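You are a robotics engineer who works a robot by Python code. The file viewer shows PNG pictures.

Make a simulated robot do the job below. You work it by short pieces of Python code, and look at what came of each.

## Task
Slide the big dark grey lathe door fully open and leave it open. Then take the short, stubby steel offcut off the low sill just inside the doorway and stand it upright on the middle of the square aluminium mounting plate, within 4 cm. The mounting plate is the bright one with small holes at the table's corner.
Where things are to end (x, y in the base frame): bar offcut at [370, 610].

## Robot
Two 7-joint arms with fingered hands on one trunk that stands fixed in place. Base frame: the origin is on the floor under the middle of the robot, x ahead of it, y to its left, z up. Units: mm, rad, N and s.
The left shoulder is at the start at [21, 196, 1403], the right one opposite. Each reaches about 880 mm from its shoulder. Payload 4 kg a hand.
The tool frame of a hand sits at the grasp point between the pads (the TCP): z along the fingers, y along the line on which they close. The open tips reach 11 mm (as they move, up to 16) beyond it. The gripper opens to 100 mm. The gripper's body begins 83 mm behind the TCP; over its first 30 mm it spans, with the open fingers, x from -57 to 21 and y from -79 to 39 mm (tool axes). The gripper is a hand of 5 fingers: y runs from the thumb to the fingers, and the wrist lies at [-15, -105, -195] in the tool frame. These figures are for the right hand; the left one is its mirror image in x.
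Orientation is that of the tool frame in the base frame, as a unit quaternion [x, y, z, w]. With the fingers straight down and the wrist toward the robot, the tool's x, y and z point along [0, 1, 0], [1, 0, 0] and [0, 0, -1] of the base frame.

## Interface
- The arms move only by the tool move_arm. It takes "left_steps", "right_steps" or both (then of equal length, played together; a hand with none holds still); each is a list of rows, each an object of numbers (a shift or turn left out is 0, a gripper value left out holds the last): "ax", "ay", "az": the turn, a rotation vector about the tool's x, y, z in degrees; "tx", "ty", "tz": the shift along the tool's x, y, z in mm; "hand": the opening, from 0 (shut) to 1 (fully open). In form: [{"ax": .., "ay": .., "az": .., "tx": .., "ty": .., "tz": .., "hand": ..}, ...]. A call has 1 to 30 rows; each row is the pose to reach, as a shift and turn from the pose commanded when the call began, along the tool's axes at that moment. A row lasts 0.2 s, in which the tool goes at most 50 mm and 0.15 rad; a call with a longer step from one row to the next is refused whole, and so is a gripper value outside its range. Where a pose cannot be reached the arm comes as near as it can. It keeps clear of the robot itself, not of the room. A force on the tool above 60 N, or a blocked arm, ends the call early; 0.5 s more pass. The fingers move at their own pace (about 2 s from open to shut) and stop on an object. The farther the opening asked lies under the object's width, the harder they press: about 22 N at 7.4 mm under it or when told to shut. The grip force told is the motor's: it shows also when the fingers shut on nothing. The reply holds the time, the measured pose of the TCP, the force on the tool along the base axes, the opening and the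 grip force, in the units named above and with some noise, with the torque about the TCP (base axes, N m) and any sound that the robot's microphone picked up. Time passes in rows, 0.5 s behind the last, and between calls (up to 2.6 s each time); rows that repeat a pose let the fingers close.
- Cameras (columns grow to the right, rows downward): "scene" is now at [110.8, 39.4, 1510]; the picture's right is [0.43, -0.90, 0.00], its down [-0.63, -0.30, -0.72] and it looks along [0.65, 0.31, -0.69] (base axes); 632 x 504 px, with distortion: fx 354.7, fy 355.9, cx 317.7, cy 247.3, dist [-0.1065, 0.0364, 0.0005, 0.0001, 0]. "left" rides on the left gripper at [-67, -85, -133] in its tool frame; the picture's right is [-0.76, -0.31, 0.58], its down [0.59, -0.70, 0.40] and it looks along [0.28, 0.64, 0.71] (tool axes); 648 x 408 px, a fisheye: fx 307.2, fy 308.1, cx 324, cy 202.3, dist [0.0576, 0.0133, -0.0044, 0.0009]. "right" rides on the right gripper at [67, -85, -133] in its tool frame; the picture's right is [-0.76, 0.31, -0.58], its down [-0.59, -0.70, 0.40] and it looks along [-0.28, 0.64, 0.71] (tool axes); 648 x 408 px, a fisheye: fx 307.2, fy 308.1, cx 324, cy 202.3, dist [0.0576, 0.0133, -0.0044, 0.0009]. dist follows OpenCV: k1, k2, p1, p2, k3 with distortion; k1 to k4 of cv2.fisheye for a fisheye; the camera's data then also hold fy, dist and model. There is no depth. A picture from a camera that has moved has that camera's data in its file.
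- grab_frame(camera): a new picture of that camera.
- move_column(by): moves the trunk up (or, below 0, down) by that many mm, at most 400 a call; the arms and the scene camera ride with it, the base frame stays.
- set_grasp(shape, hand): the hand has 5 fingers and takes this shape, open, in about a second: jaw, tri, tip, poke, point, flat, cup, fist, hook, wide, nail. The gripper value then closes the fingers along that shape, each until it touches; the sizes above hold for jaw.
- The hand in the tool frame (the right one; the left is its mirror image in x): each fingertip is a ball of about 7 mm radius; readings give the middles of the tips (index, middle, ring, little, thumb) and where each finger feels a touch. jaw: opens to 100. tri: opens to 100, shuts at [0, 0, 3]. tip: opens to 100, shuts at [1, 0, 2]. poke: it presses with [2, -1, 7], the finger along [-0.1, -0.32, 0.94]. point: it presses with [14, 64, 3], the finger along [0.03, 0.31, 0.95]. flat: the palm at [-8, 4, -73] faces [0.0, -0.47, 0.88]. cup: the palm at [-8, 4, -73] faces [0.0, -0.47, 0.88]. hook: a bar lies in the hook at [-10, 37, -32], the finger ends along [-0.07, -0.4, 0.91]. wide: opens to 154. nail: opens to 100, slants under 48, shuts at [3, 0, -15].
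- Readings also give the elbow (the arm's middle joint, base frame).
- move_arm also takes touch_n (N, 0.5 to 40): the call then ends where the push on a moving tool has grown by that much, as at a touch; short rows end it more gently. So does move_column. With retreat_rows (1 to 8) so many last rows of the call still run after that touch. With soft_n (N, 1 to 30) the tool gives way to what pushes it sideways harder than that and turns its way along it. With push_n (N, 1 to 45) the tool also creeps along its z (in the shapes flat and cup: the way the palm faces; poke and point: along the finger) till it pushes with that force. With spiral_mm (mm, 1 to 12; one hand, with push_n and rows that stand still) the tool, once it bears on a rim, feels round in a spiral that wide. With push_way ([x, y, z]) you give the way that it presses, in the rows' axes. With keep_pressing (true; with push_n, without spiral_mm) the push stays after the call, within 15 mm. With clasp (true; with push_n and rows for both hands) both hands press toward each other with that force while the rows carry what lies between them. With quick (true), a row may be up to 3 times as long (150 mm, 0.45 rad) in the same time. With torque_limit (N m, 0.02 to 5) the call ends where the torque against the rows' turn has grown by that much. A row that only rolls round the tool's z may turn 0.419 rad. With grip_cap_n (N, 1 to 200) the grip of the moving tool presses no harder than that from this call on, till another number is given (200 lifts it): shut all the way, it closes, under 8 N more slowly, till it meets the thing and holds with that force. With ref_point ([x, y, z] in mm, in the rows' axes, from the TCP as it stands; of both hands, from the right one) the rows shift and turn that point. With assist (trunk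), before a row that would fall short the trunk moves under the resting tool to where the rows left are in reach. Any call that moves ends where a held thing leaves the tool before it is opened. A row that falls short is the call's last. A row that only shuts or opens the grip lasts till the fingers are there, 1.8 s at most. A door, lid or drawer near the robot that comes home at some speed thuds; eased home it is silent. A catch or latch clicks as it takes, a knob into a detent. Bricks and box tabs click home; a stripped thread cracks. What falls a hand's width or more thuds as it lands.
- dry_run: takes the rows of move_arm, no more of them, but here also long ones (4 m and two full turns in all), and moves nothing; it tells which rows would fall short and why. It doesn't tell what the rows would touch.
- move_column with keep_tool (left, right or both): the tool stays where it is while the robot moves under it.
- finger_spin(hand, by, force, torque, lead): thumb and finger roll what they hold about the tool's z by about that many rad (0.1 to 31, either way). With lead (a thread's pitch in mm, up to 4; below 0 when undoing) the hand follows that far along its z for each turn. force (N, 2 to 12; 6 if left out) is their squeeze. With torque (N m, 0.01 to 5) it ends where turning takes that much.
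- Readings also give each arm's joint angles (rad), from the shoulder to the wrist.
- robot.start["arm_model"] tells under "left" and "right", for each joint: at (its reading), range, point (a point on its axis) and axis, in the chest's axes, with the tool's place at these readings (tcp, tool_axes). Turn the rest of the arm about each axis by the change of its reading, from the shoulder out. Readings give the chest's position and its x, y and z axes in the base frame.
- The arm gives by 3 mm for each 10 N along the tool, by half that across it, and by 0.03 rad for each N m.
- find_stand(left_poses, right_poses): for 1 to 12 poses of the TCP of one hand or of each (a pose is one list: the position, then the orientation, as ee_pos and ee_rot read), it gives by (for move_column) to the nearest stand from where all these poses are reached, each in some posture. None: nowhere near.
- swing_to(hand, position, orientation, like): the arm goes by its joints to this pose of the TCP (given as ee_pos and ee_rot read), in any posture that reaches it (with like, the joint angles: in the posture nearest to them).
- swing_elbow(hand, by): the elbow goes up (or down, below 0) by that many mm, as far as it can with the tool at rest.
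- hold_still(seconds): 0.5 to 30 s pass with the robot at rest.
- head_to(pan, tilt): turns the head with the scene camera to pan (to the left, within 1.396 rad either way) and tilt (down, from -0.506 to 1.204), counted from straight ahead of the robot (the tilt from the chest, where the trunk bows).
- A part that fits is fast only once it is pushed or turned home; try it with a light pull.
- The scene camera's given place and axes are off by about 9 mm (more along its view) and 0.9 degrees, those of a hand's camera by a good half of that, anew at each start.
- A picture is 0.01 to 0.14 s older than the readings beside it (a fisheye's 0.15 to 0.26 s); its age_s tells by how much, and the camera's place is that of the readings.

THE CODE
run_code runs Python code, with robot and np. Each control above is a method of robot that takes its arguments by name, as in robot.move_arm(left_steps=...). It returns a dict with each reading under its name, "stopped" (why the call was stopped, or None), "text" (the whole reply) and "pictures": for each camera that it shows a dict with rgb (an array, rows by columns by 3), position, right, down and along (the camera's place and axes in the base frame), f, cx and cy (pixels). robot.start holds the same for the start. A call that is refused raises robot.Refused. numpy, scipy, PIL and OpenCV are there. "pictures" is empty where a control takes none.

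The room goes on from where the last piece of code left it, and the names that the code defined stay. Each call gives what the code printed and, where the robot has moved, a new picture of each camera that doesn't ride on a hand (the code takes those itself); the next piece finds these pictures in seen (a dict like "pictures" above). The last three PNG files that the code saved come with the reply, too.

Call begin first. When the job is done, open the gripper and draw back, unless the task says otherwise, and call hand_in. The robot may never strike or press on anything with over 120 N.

Request:
begin()

```text
The code runs in /workdir/runs/start0.
clock: 0.0
left_ee_pos: [340.2, 483.9, 1340.1]
left_ee_rot: [0.707, 0.707, 0.0, 0.0]
left_ft_force: [-0.6, 0.4, -0.5]
left_ft_torque: [0.0, 0.02, -0.01]
left_gripper_width: 99.5
left_finger_force: 0.0
left_shape: jaw
left_fingertips: [[-6.1, 55.7, 0.0], [10.7, 57.3, 3.8], [28.1, 57.9, 0.0], [43.7, 52.9, -20.9], [1.2, -58.6, 2.5]]
left_joint angles: [-0.374, 1.244, 1.093, 2.054, 1.443, -1.688, 0.19]
left_elbow: [4.0, 531.6, 1319.7]
right_ee_pos: [449.6, 36.6, 1341.3]
right_ee_rot: [0.707, 0.707, 0.0, 0.0]
right_ft_force: [0.3, 0.5, -1.5]
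right_ft_torque: [0.0, 0.0, 0.03]
right_gripper_width: 99.9
right_finger_force: 0.0
right_shape: jaw
right_fingertips: [[6.2, 55.1, 0.2], [-10.7, 57.1, 3.9], [-27.6, 56.9, 0.4], [-42.5, 52.8, -20.8], [0.2, -58.2, 2.5]]
right_joint angles: [1.676, 0.344, -1.264, 1.99, -2.012, 1.859, -1.641]
right_elbow: [349.3, -284.8, 1446.3]
trunk travel left (down, up): [-600.0, 147.0]
chest position: [1.9, 1.2, 1403.7]
chest axes: [[1.0, 0.0001, -0.0052], [-0.0001, 1.0, -0.0002], [0.0052, 0.0002, 1.0]]
head pan, tilt: [0.442, 0.764]
at 0 s; pictures: scene
```

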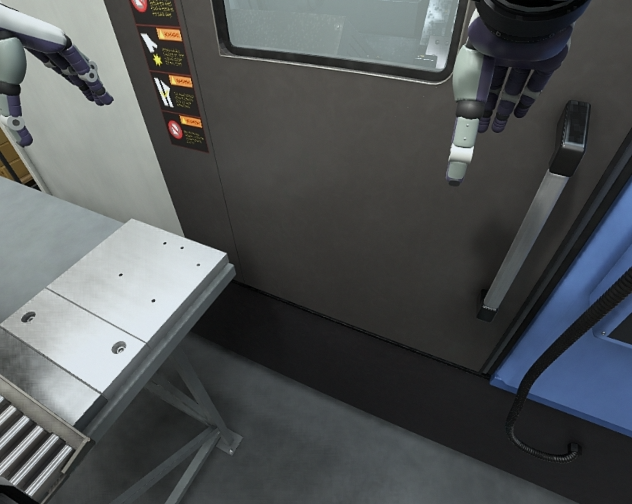

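```python
import numpy as np, cv2, json
from PIL import Image
print(robot.start.keys())
for k,v in robot.start.items():
    if k not in('pictures','text'): print(k,v)
p=robot.start['pictures']['scene']
print({k:v for k,v in p.items() if k!='rgb'})
def save(p,name,s=2):
    im=Image.fromarray(p['rgb']); im=im.resize((im.width*s,im.height*s),Image.LANCZOS); im.save(name)
save(p,'s0.png')
l=robot.grab_frame(camera='left'); r=robot.grab_frame(camera='right')
print(l.keys()); print(l['text'])
save(l['pictures']['left'],'l0.png'); save(r['pictures']['right'],'r0.png')
```

```text
dict_keys(['stopped', 'text', 'clock', 'left_ee_pos', 'left_ee_rot', 'left_ft_force', 'left_ft_torque', 'left_gripper_width', 'left_finger_force', 'left_shape', 'left_fingertips', 'left_joint angles', 'left_elbow', 'right_ee_pos', 'right_ee_rot', 'right_ft_force', 'right_ft_torque', 'right_gripper_width', 'right_finger_force', 'right_shape', 'right_fingertips', 'right_joint angles', 'right_elbow', 'trunk travel left (down, up)', 'chest position', 'chest axes', 'head pan, tilt', 'pictures', 'arm_model'])
stopped None
clock 0.0
left_ee_pos [340.2, 483.9, 1340.1]
left_ee_rot [0.707, 0.707, 0.0, 0.0]
left_ft_force [-0.6, 0.4, -0.5]
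left_ft_torque [0.0, 0.02, -0.01]
left_gripper_width 99.5
left_finger_force 0.0
left_shape jaw
left_fingertips [[-6.1, 55.7, 0.0], [10.7, 57.3, 3.8], [28.1, 57.9, 0.0], [43.7, 52.9, -20.9], [1.2, -58.6, 2.5]]
left_joint angles [-0.374, 1.244, 1.093, 2.054, 1.443, -1.688, 0.19]
left_elbow [4.0, 531.6, 1319.7]
right_ee_pos [449.6, 36.6, 1341.3]
right_ee_rot [0.707, 0.707, 0.0, 0.0]
right_ft_force [0.3, 0.5, -1.5]
right_ft_torque [0.0, 0.0, 0.03]
right_gripper_width 99.9
right_finger_force 0.0
right_shape jaw
right_fingertips [[6.2, 55.1, 0.2], [-10.7, 57.1, 3.9], [-27.6, 56.9, 0.4], [-42.5, 52.8, -20.8], [0.2, -58.2, 2.5]]
right_joint angles [1.676, 0.344, -1.264, 1.99, -2.012, 1.859, -1.641]
right_elbow [349.3, -284.8, 1446.3]
trunk travel left (down, up) [-600.0, 147.0]
chest position [1.9, 1.2, 1403.7]
chest axes [[1.0, 0.0001, -0.0052], [-0.0001, 1.0, -0.0002], [0.0052, 0.0002, 1.0]]
head pan, tilt [0.442, 0.764]
arm_model {'left': {'at': [-0.37315, 1.24442, 1.09223, 2.05443, 1.44286, -1.68738, 0.19024], 'range': [[-1.15192, 2.96706], [-0.40143, 2.56563], [-2.56563, 2.56563], [0.03491, 2.51327], [-2.86234, 2.86234], [-2.00713, 2.00713], [-3.00197, 3.00197]], 'point': [[19.5, 125.0, 0.3], [19.5, 196.0, 0.3], [7.5, 293.5, -30.4], [1.8, 529.7, -83.4], [80.5, 540.1, -13.4], [232.4, 499.5, 133.8], [265.8, 499.5, 90.1]], 'axis': [[0.0, -1.0, -0.0002], [0.9313, 0.0001, -0.3642], [0.1168, -0.9472, 0.2985], [0.6679, -0.1475, -0.7295], [-0.7051, 0.1885, -0.6836], [-0.1512, -0.9818, -0.1148], [-0.606, 0.0004, 0.7954]], 'slides': [False, False, False, False, False, False, False], 'tcp': [338.6, 484.5, -60.6], 'tool_axes': [[0.0008, 1.0, 0.0001], [1.0, -0.0008, 0.0053], [0.0053, 0.0001, -1.0]]}, 'right': {'at': [1.67604, 0.34313, -1.26292, 1.9902, -2.01167, 1.85843, -1.63974], 'range':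 [[-1.15192, 2.96706], [-0.40143, 2.56563], [-2.56563, 2.56563], [0.03491, 2.51327], [-2.86234, 2.86234], [-2.00713, 2.00713], [-3.00197, 3.00197]], 'point': [[19.5, -125.4, 0.3], [19.5, -196.4, 0.3], [115.9, -231.1, 10.5], [349.6, -284.6, 44.5], [367.1, -185.8, 78.3], [341.4, 20.2, 135.6], [374.8, 20.2, 91.9]], 'axis': [[0.0, -1.0, -0.0002], [0.1053, 0.0002, -0.9944], [0.9365, -0.3365, 0.0991], [-0.2017, -0.2855, 0.9369], [-0.1192, 0.9566, 0.2658], [-0.7931, 0.0693, -0.6051], [0.6066, 0.0, -0.795]], 'slides': [False, False, False, False, False, False, False], 'tcp': [447.8, 35.2, -58.7], 'tool_axes': [[0.0003, 1.0, 0.0002], [1.0, -0.0003, 0.006], [0.006, 0.0002, -1.0]]}}
{'position': array([ 110.8,   39.4, 1510. ]), 'right': array([ 0.4271, -0.9042,  0.    ]), 'down': array([-0.6264, -0.2959, -0.7211]), 'along': array([ 0.652 ,  0.308 , -0.6928]), 'f': 354.7, 'cx': 317.7, 'cy': 247.3, 'fy': 355.9, 'dist': array([-1.065e-01,  3.640e-02,  5.000e-04,  1.000e-04,  0.000e+00]), 'model': 'radial', 'age_s': 0.039}
dict_keys(['stopped', 'text', 'taken', 'pictures'])
taken
at 0 s; pictures: s0.png, l0.png, r0.png
```

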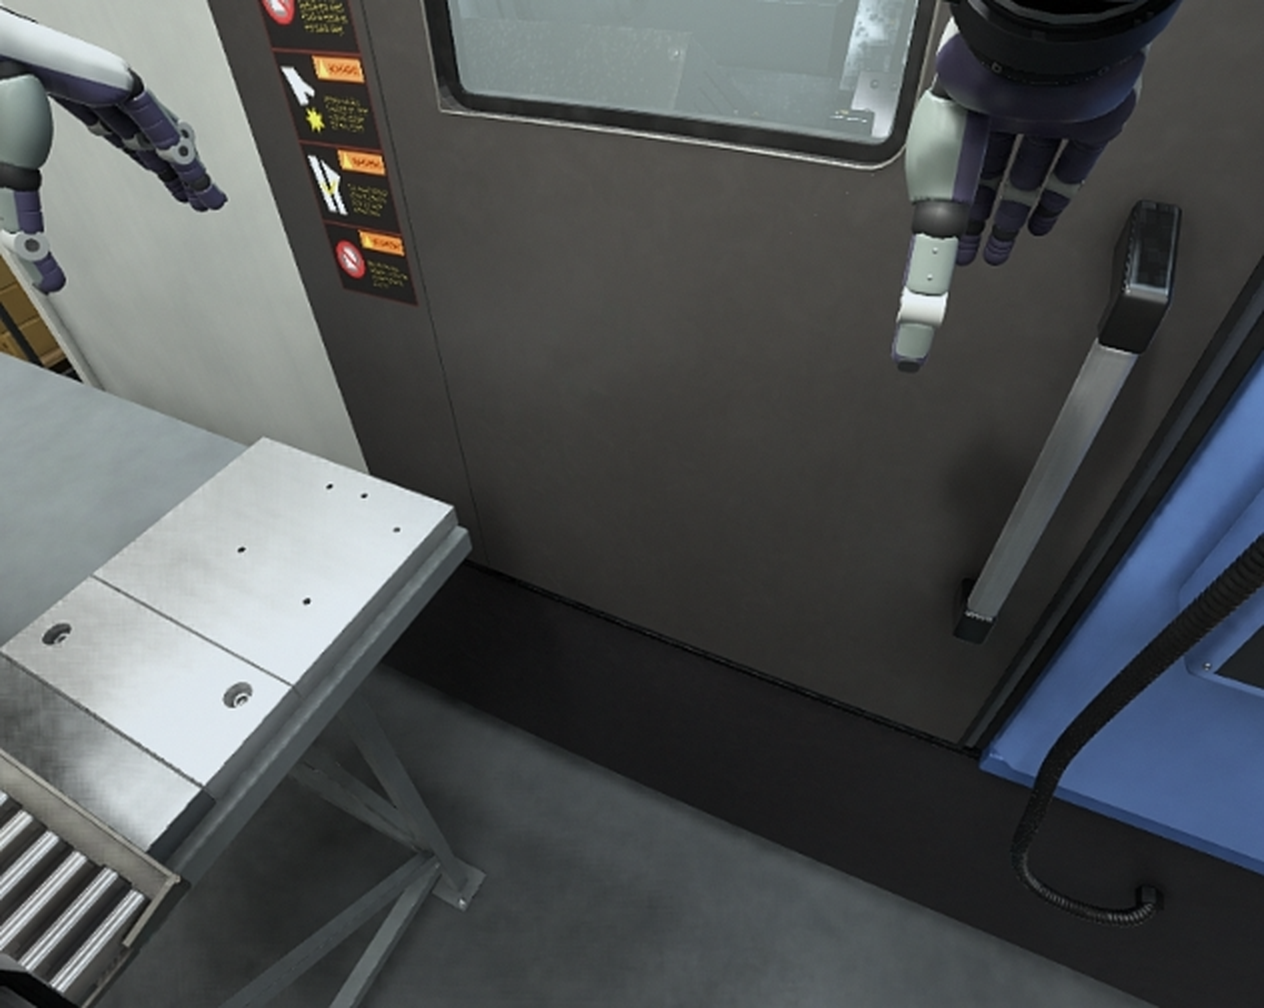

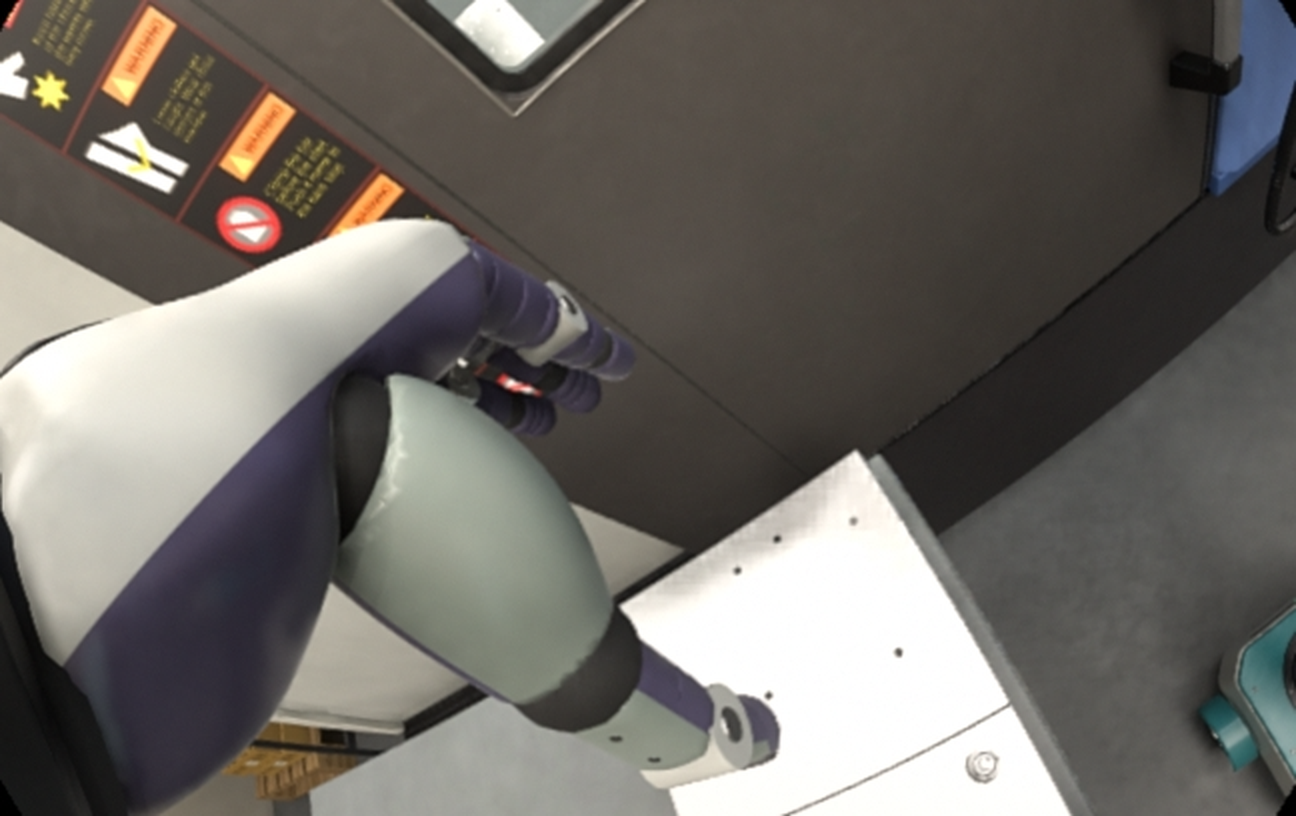

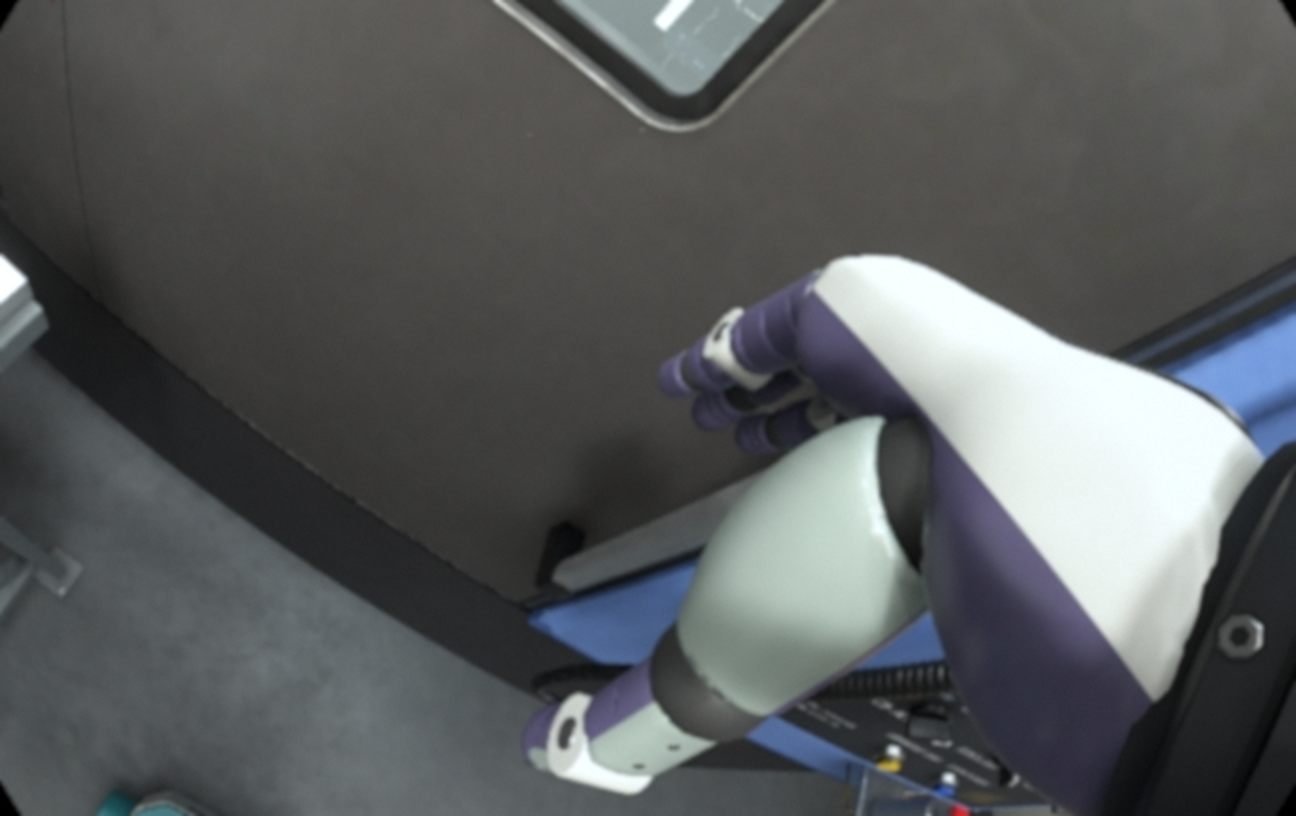

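```python
from scipy.spatial.transform import Rotation as Rot
def Kof(p): return np.array([[p['f'],0,p['cx']],[0,p['fy'],p['cy']],[0,0,1.]])
def Rof(p): return np.array([p['right'],p['down'],p['along']]).T
def ray(p,u,v):
    pt=np.array([[[u,v]]],float)
    if p['model']=='radial':
        n=cv2.undistortPointsIter(pt,Kof(p),np.array(p['dist']),None,None,(3,100,1e-9))[0,0]
    else:
        n=cv2.fisheye.undistortPoints(pt,Kof(p),np.array(p['dist'])[:4])[0,0]
    d=Rof(p)@np.array([n[0],n[1],1.]); return np.array(p['position'],float),d/np.linalg.norm(d)
def proj(p,X):
    X=np.atleast_2d(np.array(X,float)); c=(X-p['position'])@Rof(p)
    if p['model']=='radial':
        return cv2.projectPoints(c,np.zeros(3),np.zeros(3),Kof(p),np.array(p['dist']))[0][:,0]
    return cv2.fisheye.projectPoints(c[None],np.zeros(3),np.zeros(3),Kof(p),np.array(p['dist'])[:4])[0][0]
def tri(*obs):
    A=np.zeros((3,3));b=np.zeros(3);rs=[ray(*o) for o in obs]
    for o,d in rs:
        M=np.eye(3)-np.outer(d,d);A+=M;b+=M@o
    X=np.linalg.solve(A,b)
    return X.round(1),[round(float(np.linalg.norm(np.cross(X-o,d))),1) for o,d in rs]
def onplane(p,u,v,ax,val):
    o,d=ray(p,u,v); return (o+d*(val-o[ax])/d[ax]).round(1)
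def grab(c): return robot.grab_frame(camera=c)['pictures'][c]
S0=p;L0=l['pictures']['left'];R0=r['pictures']['right']
print(L0['model'],L0['position'],R0['position'])
print('handle bottom',tri((S0,490,307),(R0,281,287),(L0,612,33)))
print('plate corner',tri((S0,226,253),(L0,428.5,225.5)))
print('plate corner2',tri((S0,132,219),(L0,310,302)))
print('hole',tri((S0,153.5,300.5),(L0,449,326)))
print('hole',tri((S0,198.5,264.5),(L0,426.5,260.5)))
print('window corner',tri((S0,220,56),(L0,258,58)))
print('door br',tri((S0,489,376),(L0,604,97),(R0,264,304)))
robot.head_to(pan=0,tilt=0.3); S1=grab('scene'); save(S1,'s1.png')
robot.head_to(pan=-0.6,tilt=0.6); S2=grab('scene'); save(S2,'s2.png')
robot.head_to(pan=0.9,tilt=0.4); S3=grab('scene'); save(S3,'s3.png')
```

```text
fisheye [ 255.4  419.5 1473.6] [ 364.6  102.1 1474.9]
handle bottom (array([ 571.2,  -76.7, 1004.7]), [6.6, 2.1, 5.1])
plate corner (array([513.6, 452.4, 969.9]), [3.5, 3.5])
plate corner2 (array([513.5, 736.2, 971.3]), [0.4, 0.4])
hole (array([345.5, 508.8, 966.5]), [4.7, 4.7])
hole (array([461.8, 488.3, 966.6]), [3.9, 3.9])
window corner (array([ 637.7,  477.5, 1337.2]), [1.0, 1.0])
door br (array([ 639. , -172.2,  685.6]), [11.5, 9.8, 3.3])
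at 5 s; pictures: scene, s1.png, s2.png, s3.png
```

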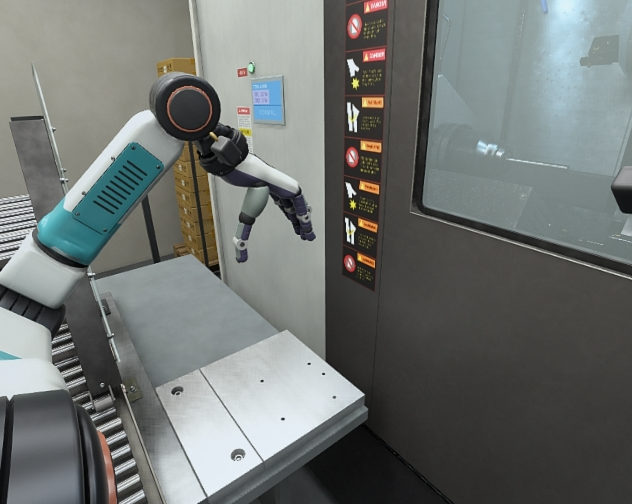

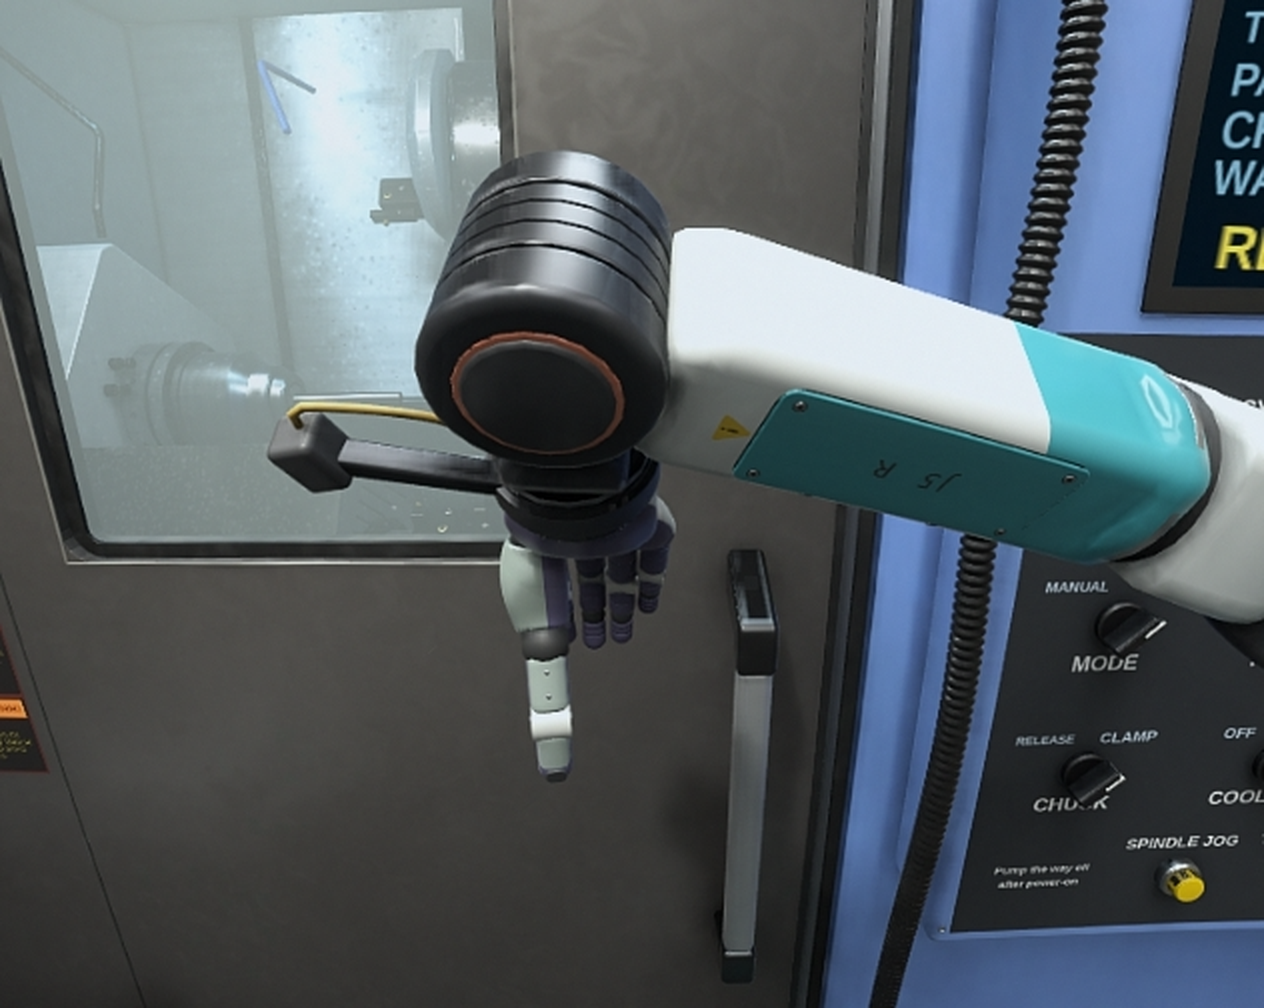

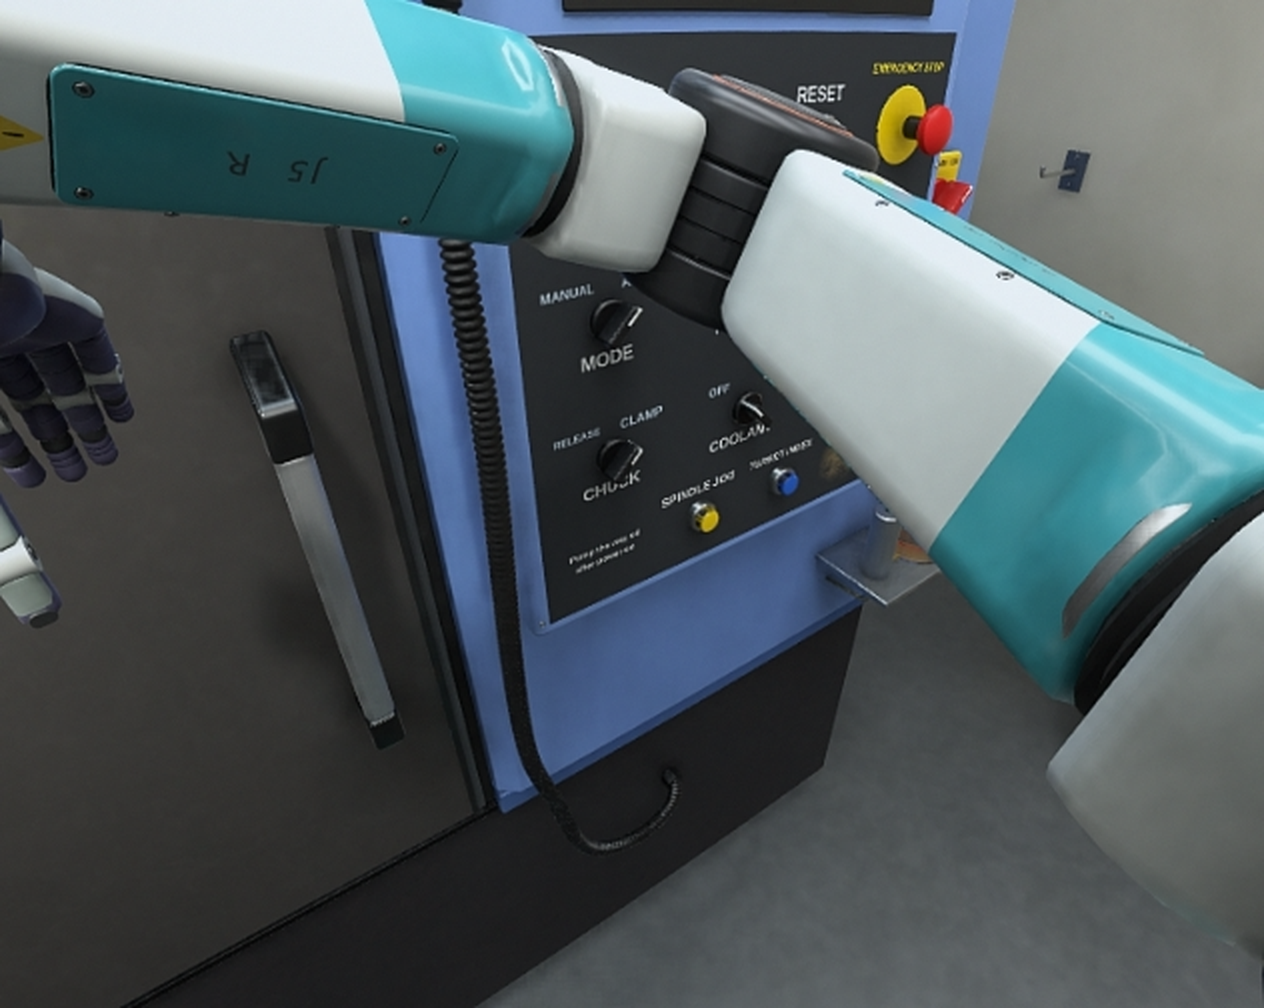

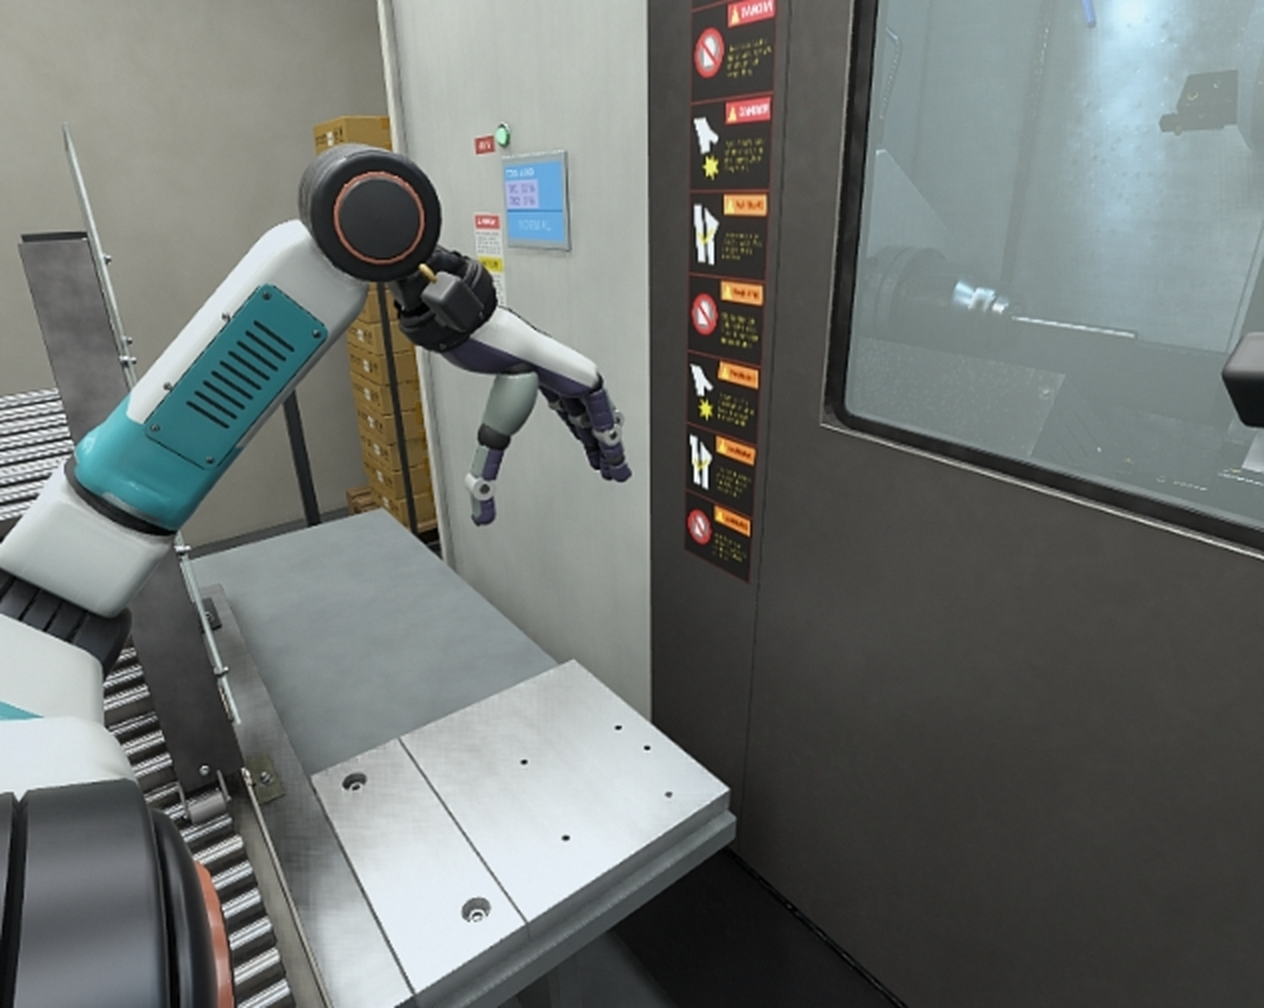

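```python
def crop(p,u0,v0,u1,v1,name,s=5,gain=1.0):
    a=np.clip(p['rgb'][v0:v1,u0:u1].astype(float)*gain,0,255).astype(np.uint8)
    im=Image.fromarray(a).resize(((u1-u0)*s,(v1-v0)*s),Image.BICUBIC); im.save(name)
for nm,(u,v) in dict(c1=(226,253),c2=(132,219),l1=(47,288),l2=(146,343),l3=(0,325),l4=(102,393)).items(): print(nm,onplane(S0,u,v,2,968))
for nm,(u,v) in dict(c1=(364.5,394),c2=(287,330),l1=(200,370),l2=(263,461),l3=(156,388),l4=(207,497)).items(): print(nm,onplane(S3,u,v,2,968))
for x in (560,575,590):
  print(x,[onplane(S1,u,v,0,x) for u,v in [(367.5,337),(386,337),(361.5,474),(377,475),(369,490),(378,315)]])
print('door',[onplane(S1,u,v,0,638) for u,v in [(365,276),(382,276),(32,281),(0,290),(74,503),(415,300),(432,300),(440,300)]])
print([onplane(S0,u,v,0,638) for u,v in [(570,101),(590,102),(243,282),(185,235),(489,376)]])
crop(S0,440,80,632,340,'a.png',4,1.6)
print(robot.dry_run(left_steps=[dict(tz=10)]))
```

```text
c1 [519.1 453.9 968. ]
c2 [515.5 740.5 968. ]
l1 [271.7 736.2 968. ]
l2 [271.7 450.8 968. ]
l3 [170.1 737.1 968. ]
l4 [169.5 449.7 968. ]
c1 [523.3 462.3 968. ]
c2 [522.6 756.5 968. ]
l1 [273. 751. 968.]
l2 [271.5 461.3 968. ]
l3 [171.6 754.6 968. ]
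l4 [166.4 460.6 968. ]
560 [array([ 560. ,  -68.7, 1294.5]), array([ 560. ,  -94.4, 1294.3]), array([ 560. ,  -72.5, 1032.3]), array([ 560. ,  -98.4, 1029.4]), array([560. , -87.1, 993.8]), array([ 560. ,  -81.3, 1328.4])]
575 [array([ 575. ,  -71.1, 1285.3]), array([ 575. ,  -97.7, 1285. ]), array([ 575. ,  -75.1, 1013.9]), array([ 575. , -101.9, 1010.9]), array([575. , -90.2, 974. ]), array([ 575. ,  -84.2, 1320.3])]
590 [array([ 590. ,  -73.6, 1276.1]), array([ 590. , -101.1, 1275.8]), array([590. , -77.6, 995.4]), array([ 590. , -105.4,  992.3]), array([590. , -93.3, 954.2]), array([ 590. ,  -87. , 1312.3])]
door [array([ 638. ,  -72.5, 1353.4]), array([ 638. ,  -98.7, 1353.3]), array([ 638. ,  466.6, 1342.1]), array([ 638. ,  528.6, 1325.4]), array([638. , 516.4, 834.1]), array([ 638. , -153.6, 1312.5]), array([ 638. , -181. , 1312.2]), array([ 638. , -194. , 1312.1])]
[array([ 638. ,  -64.8, 1350.9]), array([ 638. ,  -86.6, 1354.1]), array([638. , 535.4, 705.2]), array([638. , 721.1, 822.5]), array([ 638. , -174.2,  705.5])]
{'stopped': None, 'text': 'every row is in reach\nleft fingertips at the last pose, as now bent (base frame): [[395.0, 479.0, 1331.0], [397.0, 496.0, 1327.0], [398.0, 513.0, 1331.0], [393.0, 528.0, 1352.0], [282.0, 485.0, 1328.0]]', 'every row is in reach': '', 'left fingertips at the last pose, as now bent (base frame)': [[395.0, 479.0, 1331.0], [397.0, 496.0, 1327.0], [398.0, 513.0, 1331.0], [393.0, 528.0, 1352.0], [282.0, 485.0, 1328.0]], 'pictures': {}}
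at 5 s; pictures: scene, a.png
```

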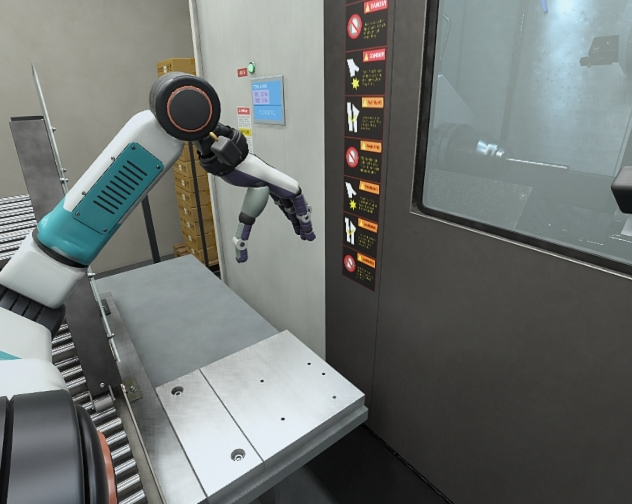

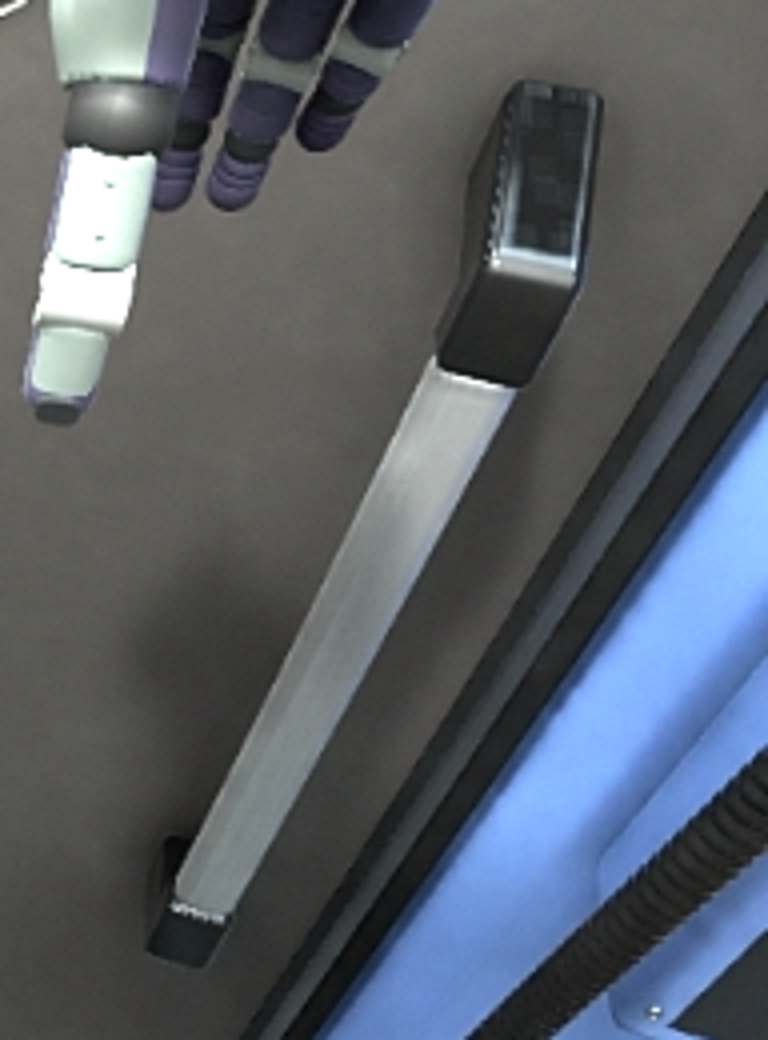

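```python
AM=robot.start['arm_model']
ST=dict(robot.start)
def upd(r):
    for k,v in r.items():
        if k not in('pictures','text','stopped'): ST[k]=v
    return r
def pose(h): return np.array(ST[h+'_ee_pos'],float),Rot.from_quat(ST[h+'_ee_rot'])
def RM(y,z):
    z=np.array(z,float);z/=np.linalg.norm(z);y=np.array(y,float);y-=z*(y@z);y/=np.linalg.norm(y)
    return Rot.from_matrix(np.array([np.cross(y,z),y,z]).T)
def rows_to(h,P,R=None,step=30,astep=0.1,hand=None,hold=0,n=None):
    p0,R0_=pose(h)
    if R is None:R=R0_
    d=R0_.inv().apply(np.array(P,float)-p0); rv=(R0_.inv()*R).as_rotvec()
    if n is None: n=max(1,int(np.ceil(max(np.linalg.norm(d)/step,np.linalg.norm(rv)/astep))))
    rows=[]
    for i in list(range(1,n+1))+[n]*hold:
        t=d*i/n;a=np.degrees(rv)*i/n
        row=dict(tx=t[0],ty=t[1],tz=t[2],ax=a[0],ay=a[1],az=a[2])
        if hand is not None: row['hand']=hand
        rows.append({k:float(v) for k,v in row.items()})
    return rows
def rep(r,h):
    print('stopped:',r['stopped'],'| t',r.get('clock'))
    print('  ',{k[len(h)+1:]:v for k,v in r.items() if k.startswith(h) and 'fingertips' not in k and 'shape' not in k})
    ex={k:v for k,v in r.items() if not k.startswith(('left','right')) and k not in('pictures','text','stopped','clock','chest axes','head pan, tilt')}
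    print('  ',ex)
def go(h,P,R=None,step=30,astep=0.1,hand=None,hold=0,n=None,**kw):
    rows=rows_to(h,P,R,step,astep,hand,hold,n)
    r=upd(robot.move_arm(**{h+'_steps':rows},**kw)); rep(r,h); return r
def dry(h,P,R=None,**kw):
    r=robot.dry_run(**{h+'_steps':rows_to(h,P,R,**kw)}); print(r['text']); return r
def fk(h,q,cp=None,ca=None):
    m=AM[h]; cp=np.array(ST['chest position'] if cp is None else cp); ca=np.array(ST['chest axes'] if ca is None else ca).T
    Rm=np.eye(3);t=np.zeros(3);pts=[]
    for i in range(7):
        a=np.array(m['axis'][i]);a=a/np.linalg.norm(a);pt=np.array(m['point'][i])
        pts.append(Rm@pt+t)
        Ri=Rot.from_rotvec(a*(q[i]-m['at'][i])).as_matrix()
        t=t+Rm@(pt-Ri@pt);Rm=Rm@Ri
    tcp=Rm@np.array(m['tcp'])+t; Rt=Rm@np.array(m['tool_axes']).T
    return cp+ca@tcp,Rot.from_matrix(ca@Rt),np.array([cp+ca@x for x in pts])
from scipy.optimize import least_squares
def ik(h,P,R,q0,cp=None,ca=None,w=0.5):
    lo,hi=np.array(AM[h]['range']).T; q0=np.clip(q0,lo+0.03,hi-0.03)
    def f(q):
        p_,R_,_=fk(h,q,cp,ca); return np.r_[p_-P,300*(R_*R.inv()).as_rotvec(),w*(q-q0)]
    s=least_squares(f,q0,bounds=(lo+0.02,hi-0.02)); return s.x,np.linalg.norm(s.fun[:6])
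np.set_printoptions(suppress=True,precision=2,linewidth=150)
print(fk('left',ST['left_joint angles'])[0],fk('left',ST['left_joint angles'])[2])
dry('right',[300,-380,1200])
RA=RM([0,1,0],[1,0,0]); RB=RM([0,-1,0],[1,0,0])
for nm,Rr in(('A',RA),('B',RB)):
    print(nm,robot.find_stand(left_poses=[[x,y,1200]+list(Rr.as_quat()) for x,y in[(480,-80),(580,-80),(580,200),(580,450),(580,600),(480,600)]])['text'])
    dry('left',[460,200,1250],Rr)
```

```text
[ 339.91  485.94 1341.04] [[  21.39  126.2  1403.87]
 [  21.38  197.2  1403.86]
 [   9.17  294.68 1373.17]
 [   3.07  530.85 1320.09]
 [  82.14  541.37 1389.66]
 [ 234.87  501.01 1536.07]
 [ 268.    501.   1492.17]]
right hand would fall short: row 8, 9, 10, 11, 12, 13, 14, 15, 16 (row 8: joint 4 at its end (1 is at the shoulder); short by 16.0 mm and 0.0 rad; another posture of the arm reaches the last pose; with assist the robot looks for a place from which the rows are in reach)
right fingertips at the last pose, as now bent (base frame): [[355.0, -375.0, 1201.0], [357.0, -392.0, 1197.0], [357.0, -409.0, 1201.0], [353.0, -424.0, 1222.0], [242.0, -381.0, 1197.0]]
A by: 0.0
left hand would fall short: row 9, 10, 11, 12, 13, 14, 15, 16, 17, 18, 19, 20, 21 (row 9: joint 4 at its end (1 is at the shoulder); short by 13.0 mm and 0.087 rad; another posture of the arm reaches the last pose; with assist the robot looks for a place from which the rows are in reach)
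left fingertips at the last pose, as now bent (base frame): [[460.0, 256.0, 1257.0], [464.0, 258.0, 1240.0], [460.0, 259.0, 1223.0], [439.0, 254.0, 1208.0], [463.0, 143.0, 1251.0]]
B by: -400.0
left hand would fall short: row 9, 10, 11, 12, 13, 14, 15, 16, 17, 18, 19, 20, 21 (row 9: joint 4 at its end (1 is at the shoulder); short by 14.0 mm and 0.087 rad; another posture of the arm reaches the last pose; with assist the robot looks for a place from which the rows are in reach)
left fingertips at the last pose, as now bent (base frame): [[460.0, 146.0, 1245.0], [464.0, 144.0, 1262.0], [460.0, 143.0, 1279.0], [439.0, 148.0, 1294.0], [463.0, 259.0, 1251.0]]
at 5 s; pictures: scene
```

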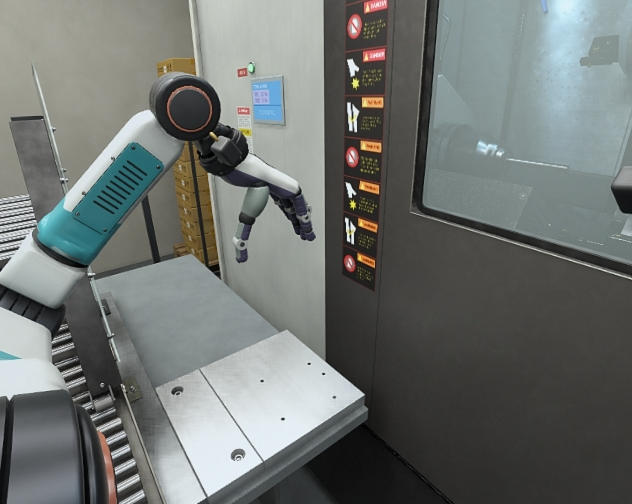

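```python
print('yellow',tri((S2,353,258),(R0,444,382)))
print('blue',tri((S2,393,241),(R0,473,400)))
print('chuck knob',tri((S2,310,230),(R0,465,360)))
def simpath(h,q0,way,cp=None,ca=None,ns=8,verbose=True):
    q=np.array(q0,float);p_,R_,_=fk(h,q,cp,ca)
    for P,R in way:
        P=np.array(P,float);rv=(R*R_.inv()).as_rotvec();me=0
        for i in range(1,ns+1):
            q,e=ik(h,p_+(P-p_)*i/ns,Rot.from_rotvec(rv*i/ns)*R_,q,cp,ca);me=max(me,e)
        pts=fk(h,q,cp,ca)[2]
        if verbose:print(P,'err %.1f'%me,'q',q,'elb',pts[3].round(),'wr',pts[5].round())
        p_,R_=P,R
    return q
RD=RM([1,0,0],[0,0,-1])
simpath('right',ST['right_joint angles'],[([430,-60,1120],RD),([330,-380,1030],RD)])
dry('right',[430,-60,1120])
print()
for Rr in (RA,RB):
    simpath('left',ST['left_joint angles'],[([500,480,1220],Rr),([500,200,1150],Rr),([500,-80,1150],Rr),([580,-80,1150],Rr),([580,200,1150],Rr),([580,450,1150],Rr),([580,600,1150],Rr)])
    dry('left',[500,480,1220],Rr)
```

```text
yellow (array([ 521.8, -419.5, 1116.2]), [8.2, 8.2])
blue (array([ 506.4, -509.2, 1131.3]), [7.3, 7.3])
chuck knob (array([ 527.4, -326.4, 1212.5]), [5.0, 5.0])
[ 430.  -60. 1120.] err 0.0 q [ 1.29  0.69 -1.57  2.26 -2.5   1.56 -1.57] elb [ 293. -392. 1325.] wr [ 325.  -75. 1315.]
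[ 330. -380. 1030.] err 0.0 q [ 1.08  1.7  -1.78  2.26 -2.75  0.61 -1.93] elb [   6. -539. 1405.] wr [ 225. -395. 1225.]
every row is in reach
right fingertips at the last pose, as now bent (base frame): [[485.0, -55.0, 1121.0], [487.0, -72.0, 1117.0], [487.0, -89.0, 1121.0], [483.0, -104.0, 1142.0], [372.0, -61.0, 1118.0]]

[ 500.  480. 1220.] err 0.0 q [ 0.24 -0.21  0.78  2.07  0.19 -0.57  1.1 ] elb [ 122.  147. 1078.] wr [ 305.  375. 1205.]
[ 500.  200. 1150.] err 0.0 q [-0.18 -0.38 -0.05  2.02 -1.57 -0.57  2.68] elb [  -8.   68. 1086.] wr [ 305.   95. 1135.]
[ 500.  -80. 1150.] err 0.0 q [ 0.17 -0.38 -0.79  1.39 -1.7  -1.47  2.94] elb [  92.   49. 1101.] wr [ 305. -185. 1135.]
[ 580.  -80. 1150.] err 7.8 q [ 0.41 -0.38 -0.74  1.16 -1.53 -1.46  2.98] elb [ 164.   50. 1127.] wr [ 382. -181. 1142.]
[ 580.  200. 1150.] err 0.0 q [ 0.19  0.17 -0.47  1.78 -1.21 -1.18  2.83] elb [ 110.  242. 1074.] wr [ 385.   95. 1135.]
[ 580.  450. 1150.] err 0.0 q [ 0.07  0.6  -0.12  1.73 -0.85 -0.84  2.98] elb [  70.  388. 1121.] wr [ 385.  345. 1135.]
[ 580.  600. 1150.] err 0.0 q [ 0.11  0.65  0.15  1.41 -0.8  -0.43  2.98] elb [  78.  409. 1138.] wr [ 385.  495. 1135.]
every row is in reach
left fingertips at the last pose, as now bent (base frame): [[500.0, 536.0, 1227.0], [504.0, 538.0, 1210.0], [500.0, 539.0, 1193.0], [479.0, 534.0, 1178.0], [503.0, 423.0, 1221.0]]
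[ 500.  480. 1220.] err 0.0 q [ 0.05  0.62  0.65  1.57  1.92 -1.24 -2.72] elb [  57.  412. 1137.] wr [ 305.  585. 1235.]
[ 500.  200. 1150.] err 0.0 q [-0.13  0.18  0.22  2.08  1.39 -0.84 -2.58] elb [   5.  265. 1066.] wr [ 305.  305. 1165.]
[ 500.  -80. 1150.] err 0.0 q [-0.16 -0.37 -0.28  2.    0.66 -0.64 -2.55] elb [  -1.   66. 1086.] wr [ 305.   25. 1165.]
[ 580.  -80. 1150.] err 0.0 q [ 0.09 -0.36 -0.19  1.76  0.71 -0.62 -2.55] elb [  79.   70. 1089.] wr [ 385.   25. 1165.]
[ 580.  200. 1150.] err 0.0 q [ 0.11  0.13  0.21  1.84  1.34 -0.9  -2.62] elb [  87.  247. 1069.] wr [ 385.  305. 1165.]
[ 580.  450. 1150.] err 0.0 q [ 0.28  0.48  0.52  1.29  1.76 -1.25 -2.92] elb [ 129.  371. 1126.] wr [ 385.  555. 1165.]
[ 580.  600. 1150.] err 40.0 q [ 0.55  0.65  0.72  0.84  1.57 -1.52 -2.98] elb [ 177.  421. 1194.] wr [ 368.  676. 1194.]
every row is in reach
left fingertips at the last pose, as now bent (base frame): [[500.0, 426.0, 1215.0], [504.0, 424.0, 1232.0], [500.0, 423.0, 1249.0], [479.0, 428.0, 1264.0], [503.0, 539.0, 1221.0]]
at 5 s; pictures: scene
```

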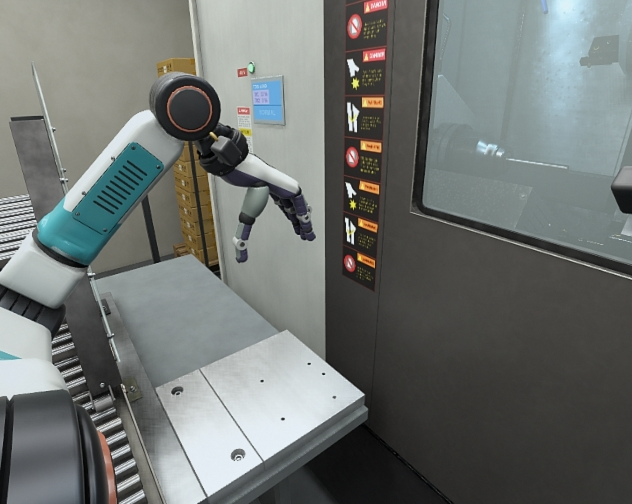

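```python
go('right',[400,-40,1120],RD)
dry('right',[250,-380,930],RD)
rng=np.random.default_rng(0)
lo,hi=np.array(AM['left']['range']).T
for nm,Rr in(('A',RA),('B',RB)):
  for z in (1150,1230):
    sols=[]
    for k in range(25):
        q,e=ik('left',np.array([580,200,z]),Rr,rng.uniform(lo,hi))
        if e<1: sols.append((min((q-lo).min(),(hi-q).min()),q))
    sols.sort(key=lambda s:-s[0])
    for m,q in sols[:2]:
        print(nm,z,'margin %.2f'%m,q)
        simpath('left',q,[([580,-80,z],Rr),([490,-80,z],Rr)],ns=4)
        simpath('left',q,[([580,450,z],Rr),([580,600,z],Rr)],ns=4)
```

```text
stopped: None | t 6.7
   {'ee_pos': [400.1, -39.6, 1119.4], 'ee_rot': [0.707, 0.707, 0.0, 0.0], 'ft_force': [0.1, 1.0, -0.2], 'ft_torque': [0.02, 0.02, -0.02], 'gripper_width': 99.9, 'finger_force': 0.0, 'joint angles': [1.403, 0.621, -1.724, 2.316, -2.485, 1.588, -1.4], 'elbow': [313.2, -372.3, 1348.9], "joints allow a turn about the tool's z of": [4.887, -1.222]}
   {'trunk travel left (down, up)': [-600.0, 147.0], 'chest position': [2.2, 0.2, 1406.8]}
right hand would fall short: row 7, 8, 9, 10 (row 7: joint 4, 5 at its end (1 is at the shoulder); short by 31.0 mm and 0.017 rad; another posture of the arm reaches the last pose; with assist the robot looks for a place from which the rows are in reach)
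right fingertips at the last pose, as now bent (base frame): [[305.0, -375.0, 931.0], [307.0, -392.0, 927.0], [307.0, -409.0, 931.0], [303.0, -424.0, 952.0], [192.0, -381.0, 928.0]]
A 1150 margin 0.66 [ 0.24  0.26 -0.57  1.77  2.    1.28 -0.26]
[ 580.  -80. 1150.] err 0.0 q [ 0.47 -0.34 -0.83  1.11  1.7   1.54 -0.1 ] elb [ 182.   60. 1134.] wr [ 385. -185. 1135.]
[ 490.  -80. 1150.] err 0.0 q [ 0.26 -0.28 -0.96  1.41  1.62  1.64 -0.21] elb [ 121.   79. 1099.] wr [ 295. -185. 1135.]
[ 580.  450. 1150.] err 0.0 q [ 0.09  0.71 -0.25  1.72  2.31  0.93 -0.05] elb [  75.  414. 1146.] wr [ 385.  345. 1135.]
[ 580.  600. 1150.] err 0.0 q [ 0.1   0.87 -0.12  1.4   2.3   0.6   0.18] elb [  73.  456. 1187.] wr [ 385.  495. 1135.]
A 1150 margin 0.05 [ 0.84  0.62 -1.46  1.77 -0.6  -1.82 -2.95]
[ 580.  -80. 1150.] err 2.5 q [ 0.92 -0.17 -1.55  1.11 -0.58 -1.96 -2.97] elb [ 286.  109. 1204.] wr [ 385. -185. 1135.]
[ 490.  -80. 1150.] err 45.5 q [ 0.67 -0.16 -1.45  1.23 -0.92 -1.99 -2.98] elb [ 232.  113. 1147.] wr [ 316. -190. 1100.]
[ 580.  450. 1150.] err 0.0 q [ 0.82  1.13 -1.42  1.72 -0.54 -1.34 -2.65] elb [ 151.  494. 1291.] wr [ 385.  345. 1135.]
[ 580.  600. 1150.] err 0.0 q [ 0.82  1.25 -1.42  1.4  -0.63 -0.98 -2.4 ] elb [ 124.  512. 1317.] wr [ 385.  495. 1135.]
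A 1230 margin 0.55 [ 0.38  0.36 -0.65  1.94  2.18  1.46 -0.42]
[ 580.  -80. 1230.] err 0.0 q [ 0.6  -0.28 -0.94  1.31  1.87  1.67 -0.3 ] elb [ 217.   77. 1149.] wr [ 385. -185. 1215.]
[ 490.  -80. 1230.] err 0.0 q [ 0.44 -0.23 -1.07  1.58  1.76  1.81 -0.42] elb [ 173.   91. 1116.] wr [ 295. -185. 1215.]
[ 580.  450. 1230.] err 0.0 q [ 0.16  0.86 -0.26  1.89  2.54  1.07 -0.18] elb [  87.  451. 1184.] wr [ 385.  345. 1215.]
[ 580.  600. 1230.] err 0.0 q [ 0.09  1.03 -0.11  1.58  2.6   0.71  0.  ] elb [  67.  489. 1231.] wr [ 385.  495. 1215.]
A 1230 margin 0.43 [ 0.2   0.03 -0.33  1.94  1.99  1.11 -0.62]
[ 580.  -80. 1230.] err 0.0 q [ 0.48 -0.38 -0.77  1.31  1.67  1.52 -0.33] elb [ 183.   49. 1141.] wr [ 385. -185. 1215.]
[ 490.  -80. 1230.] err 0.0 q [ 0.28 -0.33 -0.92  1.58  1.58  1.62 -0.44] elb [ 126.   62. 1107.] wr [ 295. -185. 1215.]
[ 580.  450. 1230.] err 0.0 q [ 0.12  0.47  0.08  1.89  2.51  0.82 -0.6 ] elb [  86.  355. 1108.] wr [ 385.  345. 1215.]
[ 580.  600. 1230.] err 0.0 q [ 0.12  0.71  0.22  1.58  2.71  0.54 -0.53] elb [  81.  424. 1155.] wr [ 385.  495. 1215.]
B 1150 margin 0.68 [ 0.17  0.78 -0.4   1.83 -1.17  0.19  0.39]
[ 580.  -80. 1150.] err 0.0 q [ 0.15 -0.15 -0.37  1.76 -2.55  0.47  0.95] elb [ 100.  136. 1077.] wr [ 385.   25. 1165.]
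[ 490.  -80. 1150.] err 0.0 q [-0.11 -0.16 -0.43  2.02 -2.66  0.5   0.94] elb [  11.  131. 1069.] wr [ 295.   25. 1165.]
[ 580.  450. 1150.] err 0.0 q [ 0.15  0.82  0.1   1.28 -0.8   0.92  0.02] elb [  86.  448. 1181.] wr [ 385.  555. 1165.]
[ 580.  600. 1150.] err 6.4 q [ 0.85  0.88 -0.13  0.18 -0.88  1.52 -0.3 ] elb [ 208.  458. 1283.] wr [ 381.  699. 1168.]
B 1150 margin 0.68 [ 0.24  0.86 -0.52  1.83 -0.7   0.11 -0.01]
[ 580.  -80. 1150.] err 0.0 q [ 0.63  0.38 -1.11  1.76 -0.6  -0.47 -0.27] elb [ 224.  299. 1148.] wr [ 385.   25. 1165.]
[ 490.  -80. 1150.] err 0.0 q [ 0.48  0.45 -1.16  2.02 -0.67 -0.64 -0.33] elb [ 181.  320. 1128.] wr [ 295.   25. 1165.]
[ 580.  450. 1150.] err 0.0 q [ 0.15  0.97 -0.12  1.28 -0.49  0.82 -0.15] elb [  81.  477. 1216.] wr [ 385.  555. 1165.]
[ 580.  600. 1150.] err 6.4 q [ 0.86  0.89 -0.34  0.18 -0.67  1.51 -0.31] elb [ 208.  458. 1283.] wr [ 381.  699. 1168.]
B 1230 margin 0.53 [ 0.2   0.18  0.2   1.98 -1.94  0.96  0.8 ]
[ 580.  -80. 1230.] err 0.0 q [ 0.18 -0.37 -0.24  1.9  -2.67  0.76  0.89] elb [ 105.   66. 1099.] wr [ 385.   25. 1245.]
[ 490.  -80. 1230.] err 0.0 q [-0.09 -0.37 -0.37  2.18 -2.76  0.8   0.9 ] elb [  19.   61. 1090.] wr [ 295.   25. 1245.]
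[ 580.  450. 1230.] err 0.0 q [ 0.34  0.52  0.55  1.44 -1.46  1.27  0.45] elb [ 141.  380. 1141.] wr [ 385.  555. 1245.]
[ 580.  600. 1230.] err 0.0 q [ 0.71  0.81  0.5   0.63 -1.4   1.54  0.07] elb [ 190.  454. 1252.] wr [ 385.  705. 1245.]
B 1230 margin 0.53 [ 0.57  1.12 -0.85  1.98 -0.99 -0.09  0.55]
[ 580.  -80. 1230.] err 0.0 q [ 1.04  0.49 -1.43  1.9  -0.45 -0.73 -0.05] elb [ 296.  331. 1248.] wr [ 385.   25. 1245.]
[ 490.  -80. 1230.] err 0.0 q [ 0.96  0.53 -1.48  2.18 -0.5  -0.95 -0.13] elb [ 277.  342. 1228.] wr [ 295.   25. 1245.]
[ 580.  450. 1230.] err 0.0 q [ 0.13  1.02  0.03  1.44 -0.65  0.77  0.12] elb [  74.  490. 1235.] wr [ 385.  555. 1245.]
[ 580.  600. 1230.] err 0.0 q [ 0.65  1.01 -0.13  0.63 -0.72  1.34 -0.04] elb [ 158.  485. 1277.] wr [ 385.  705. 1245.]
at 7 s; pictures: scene
```

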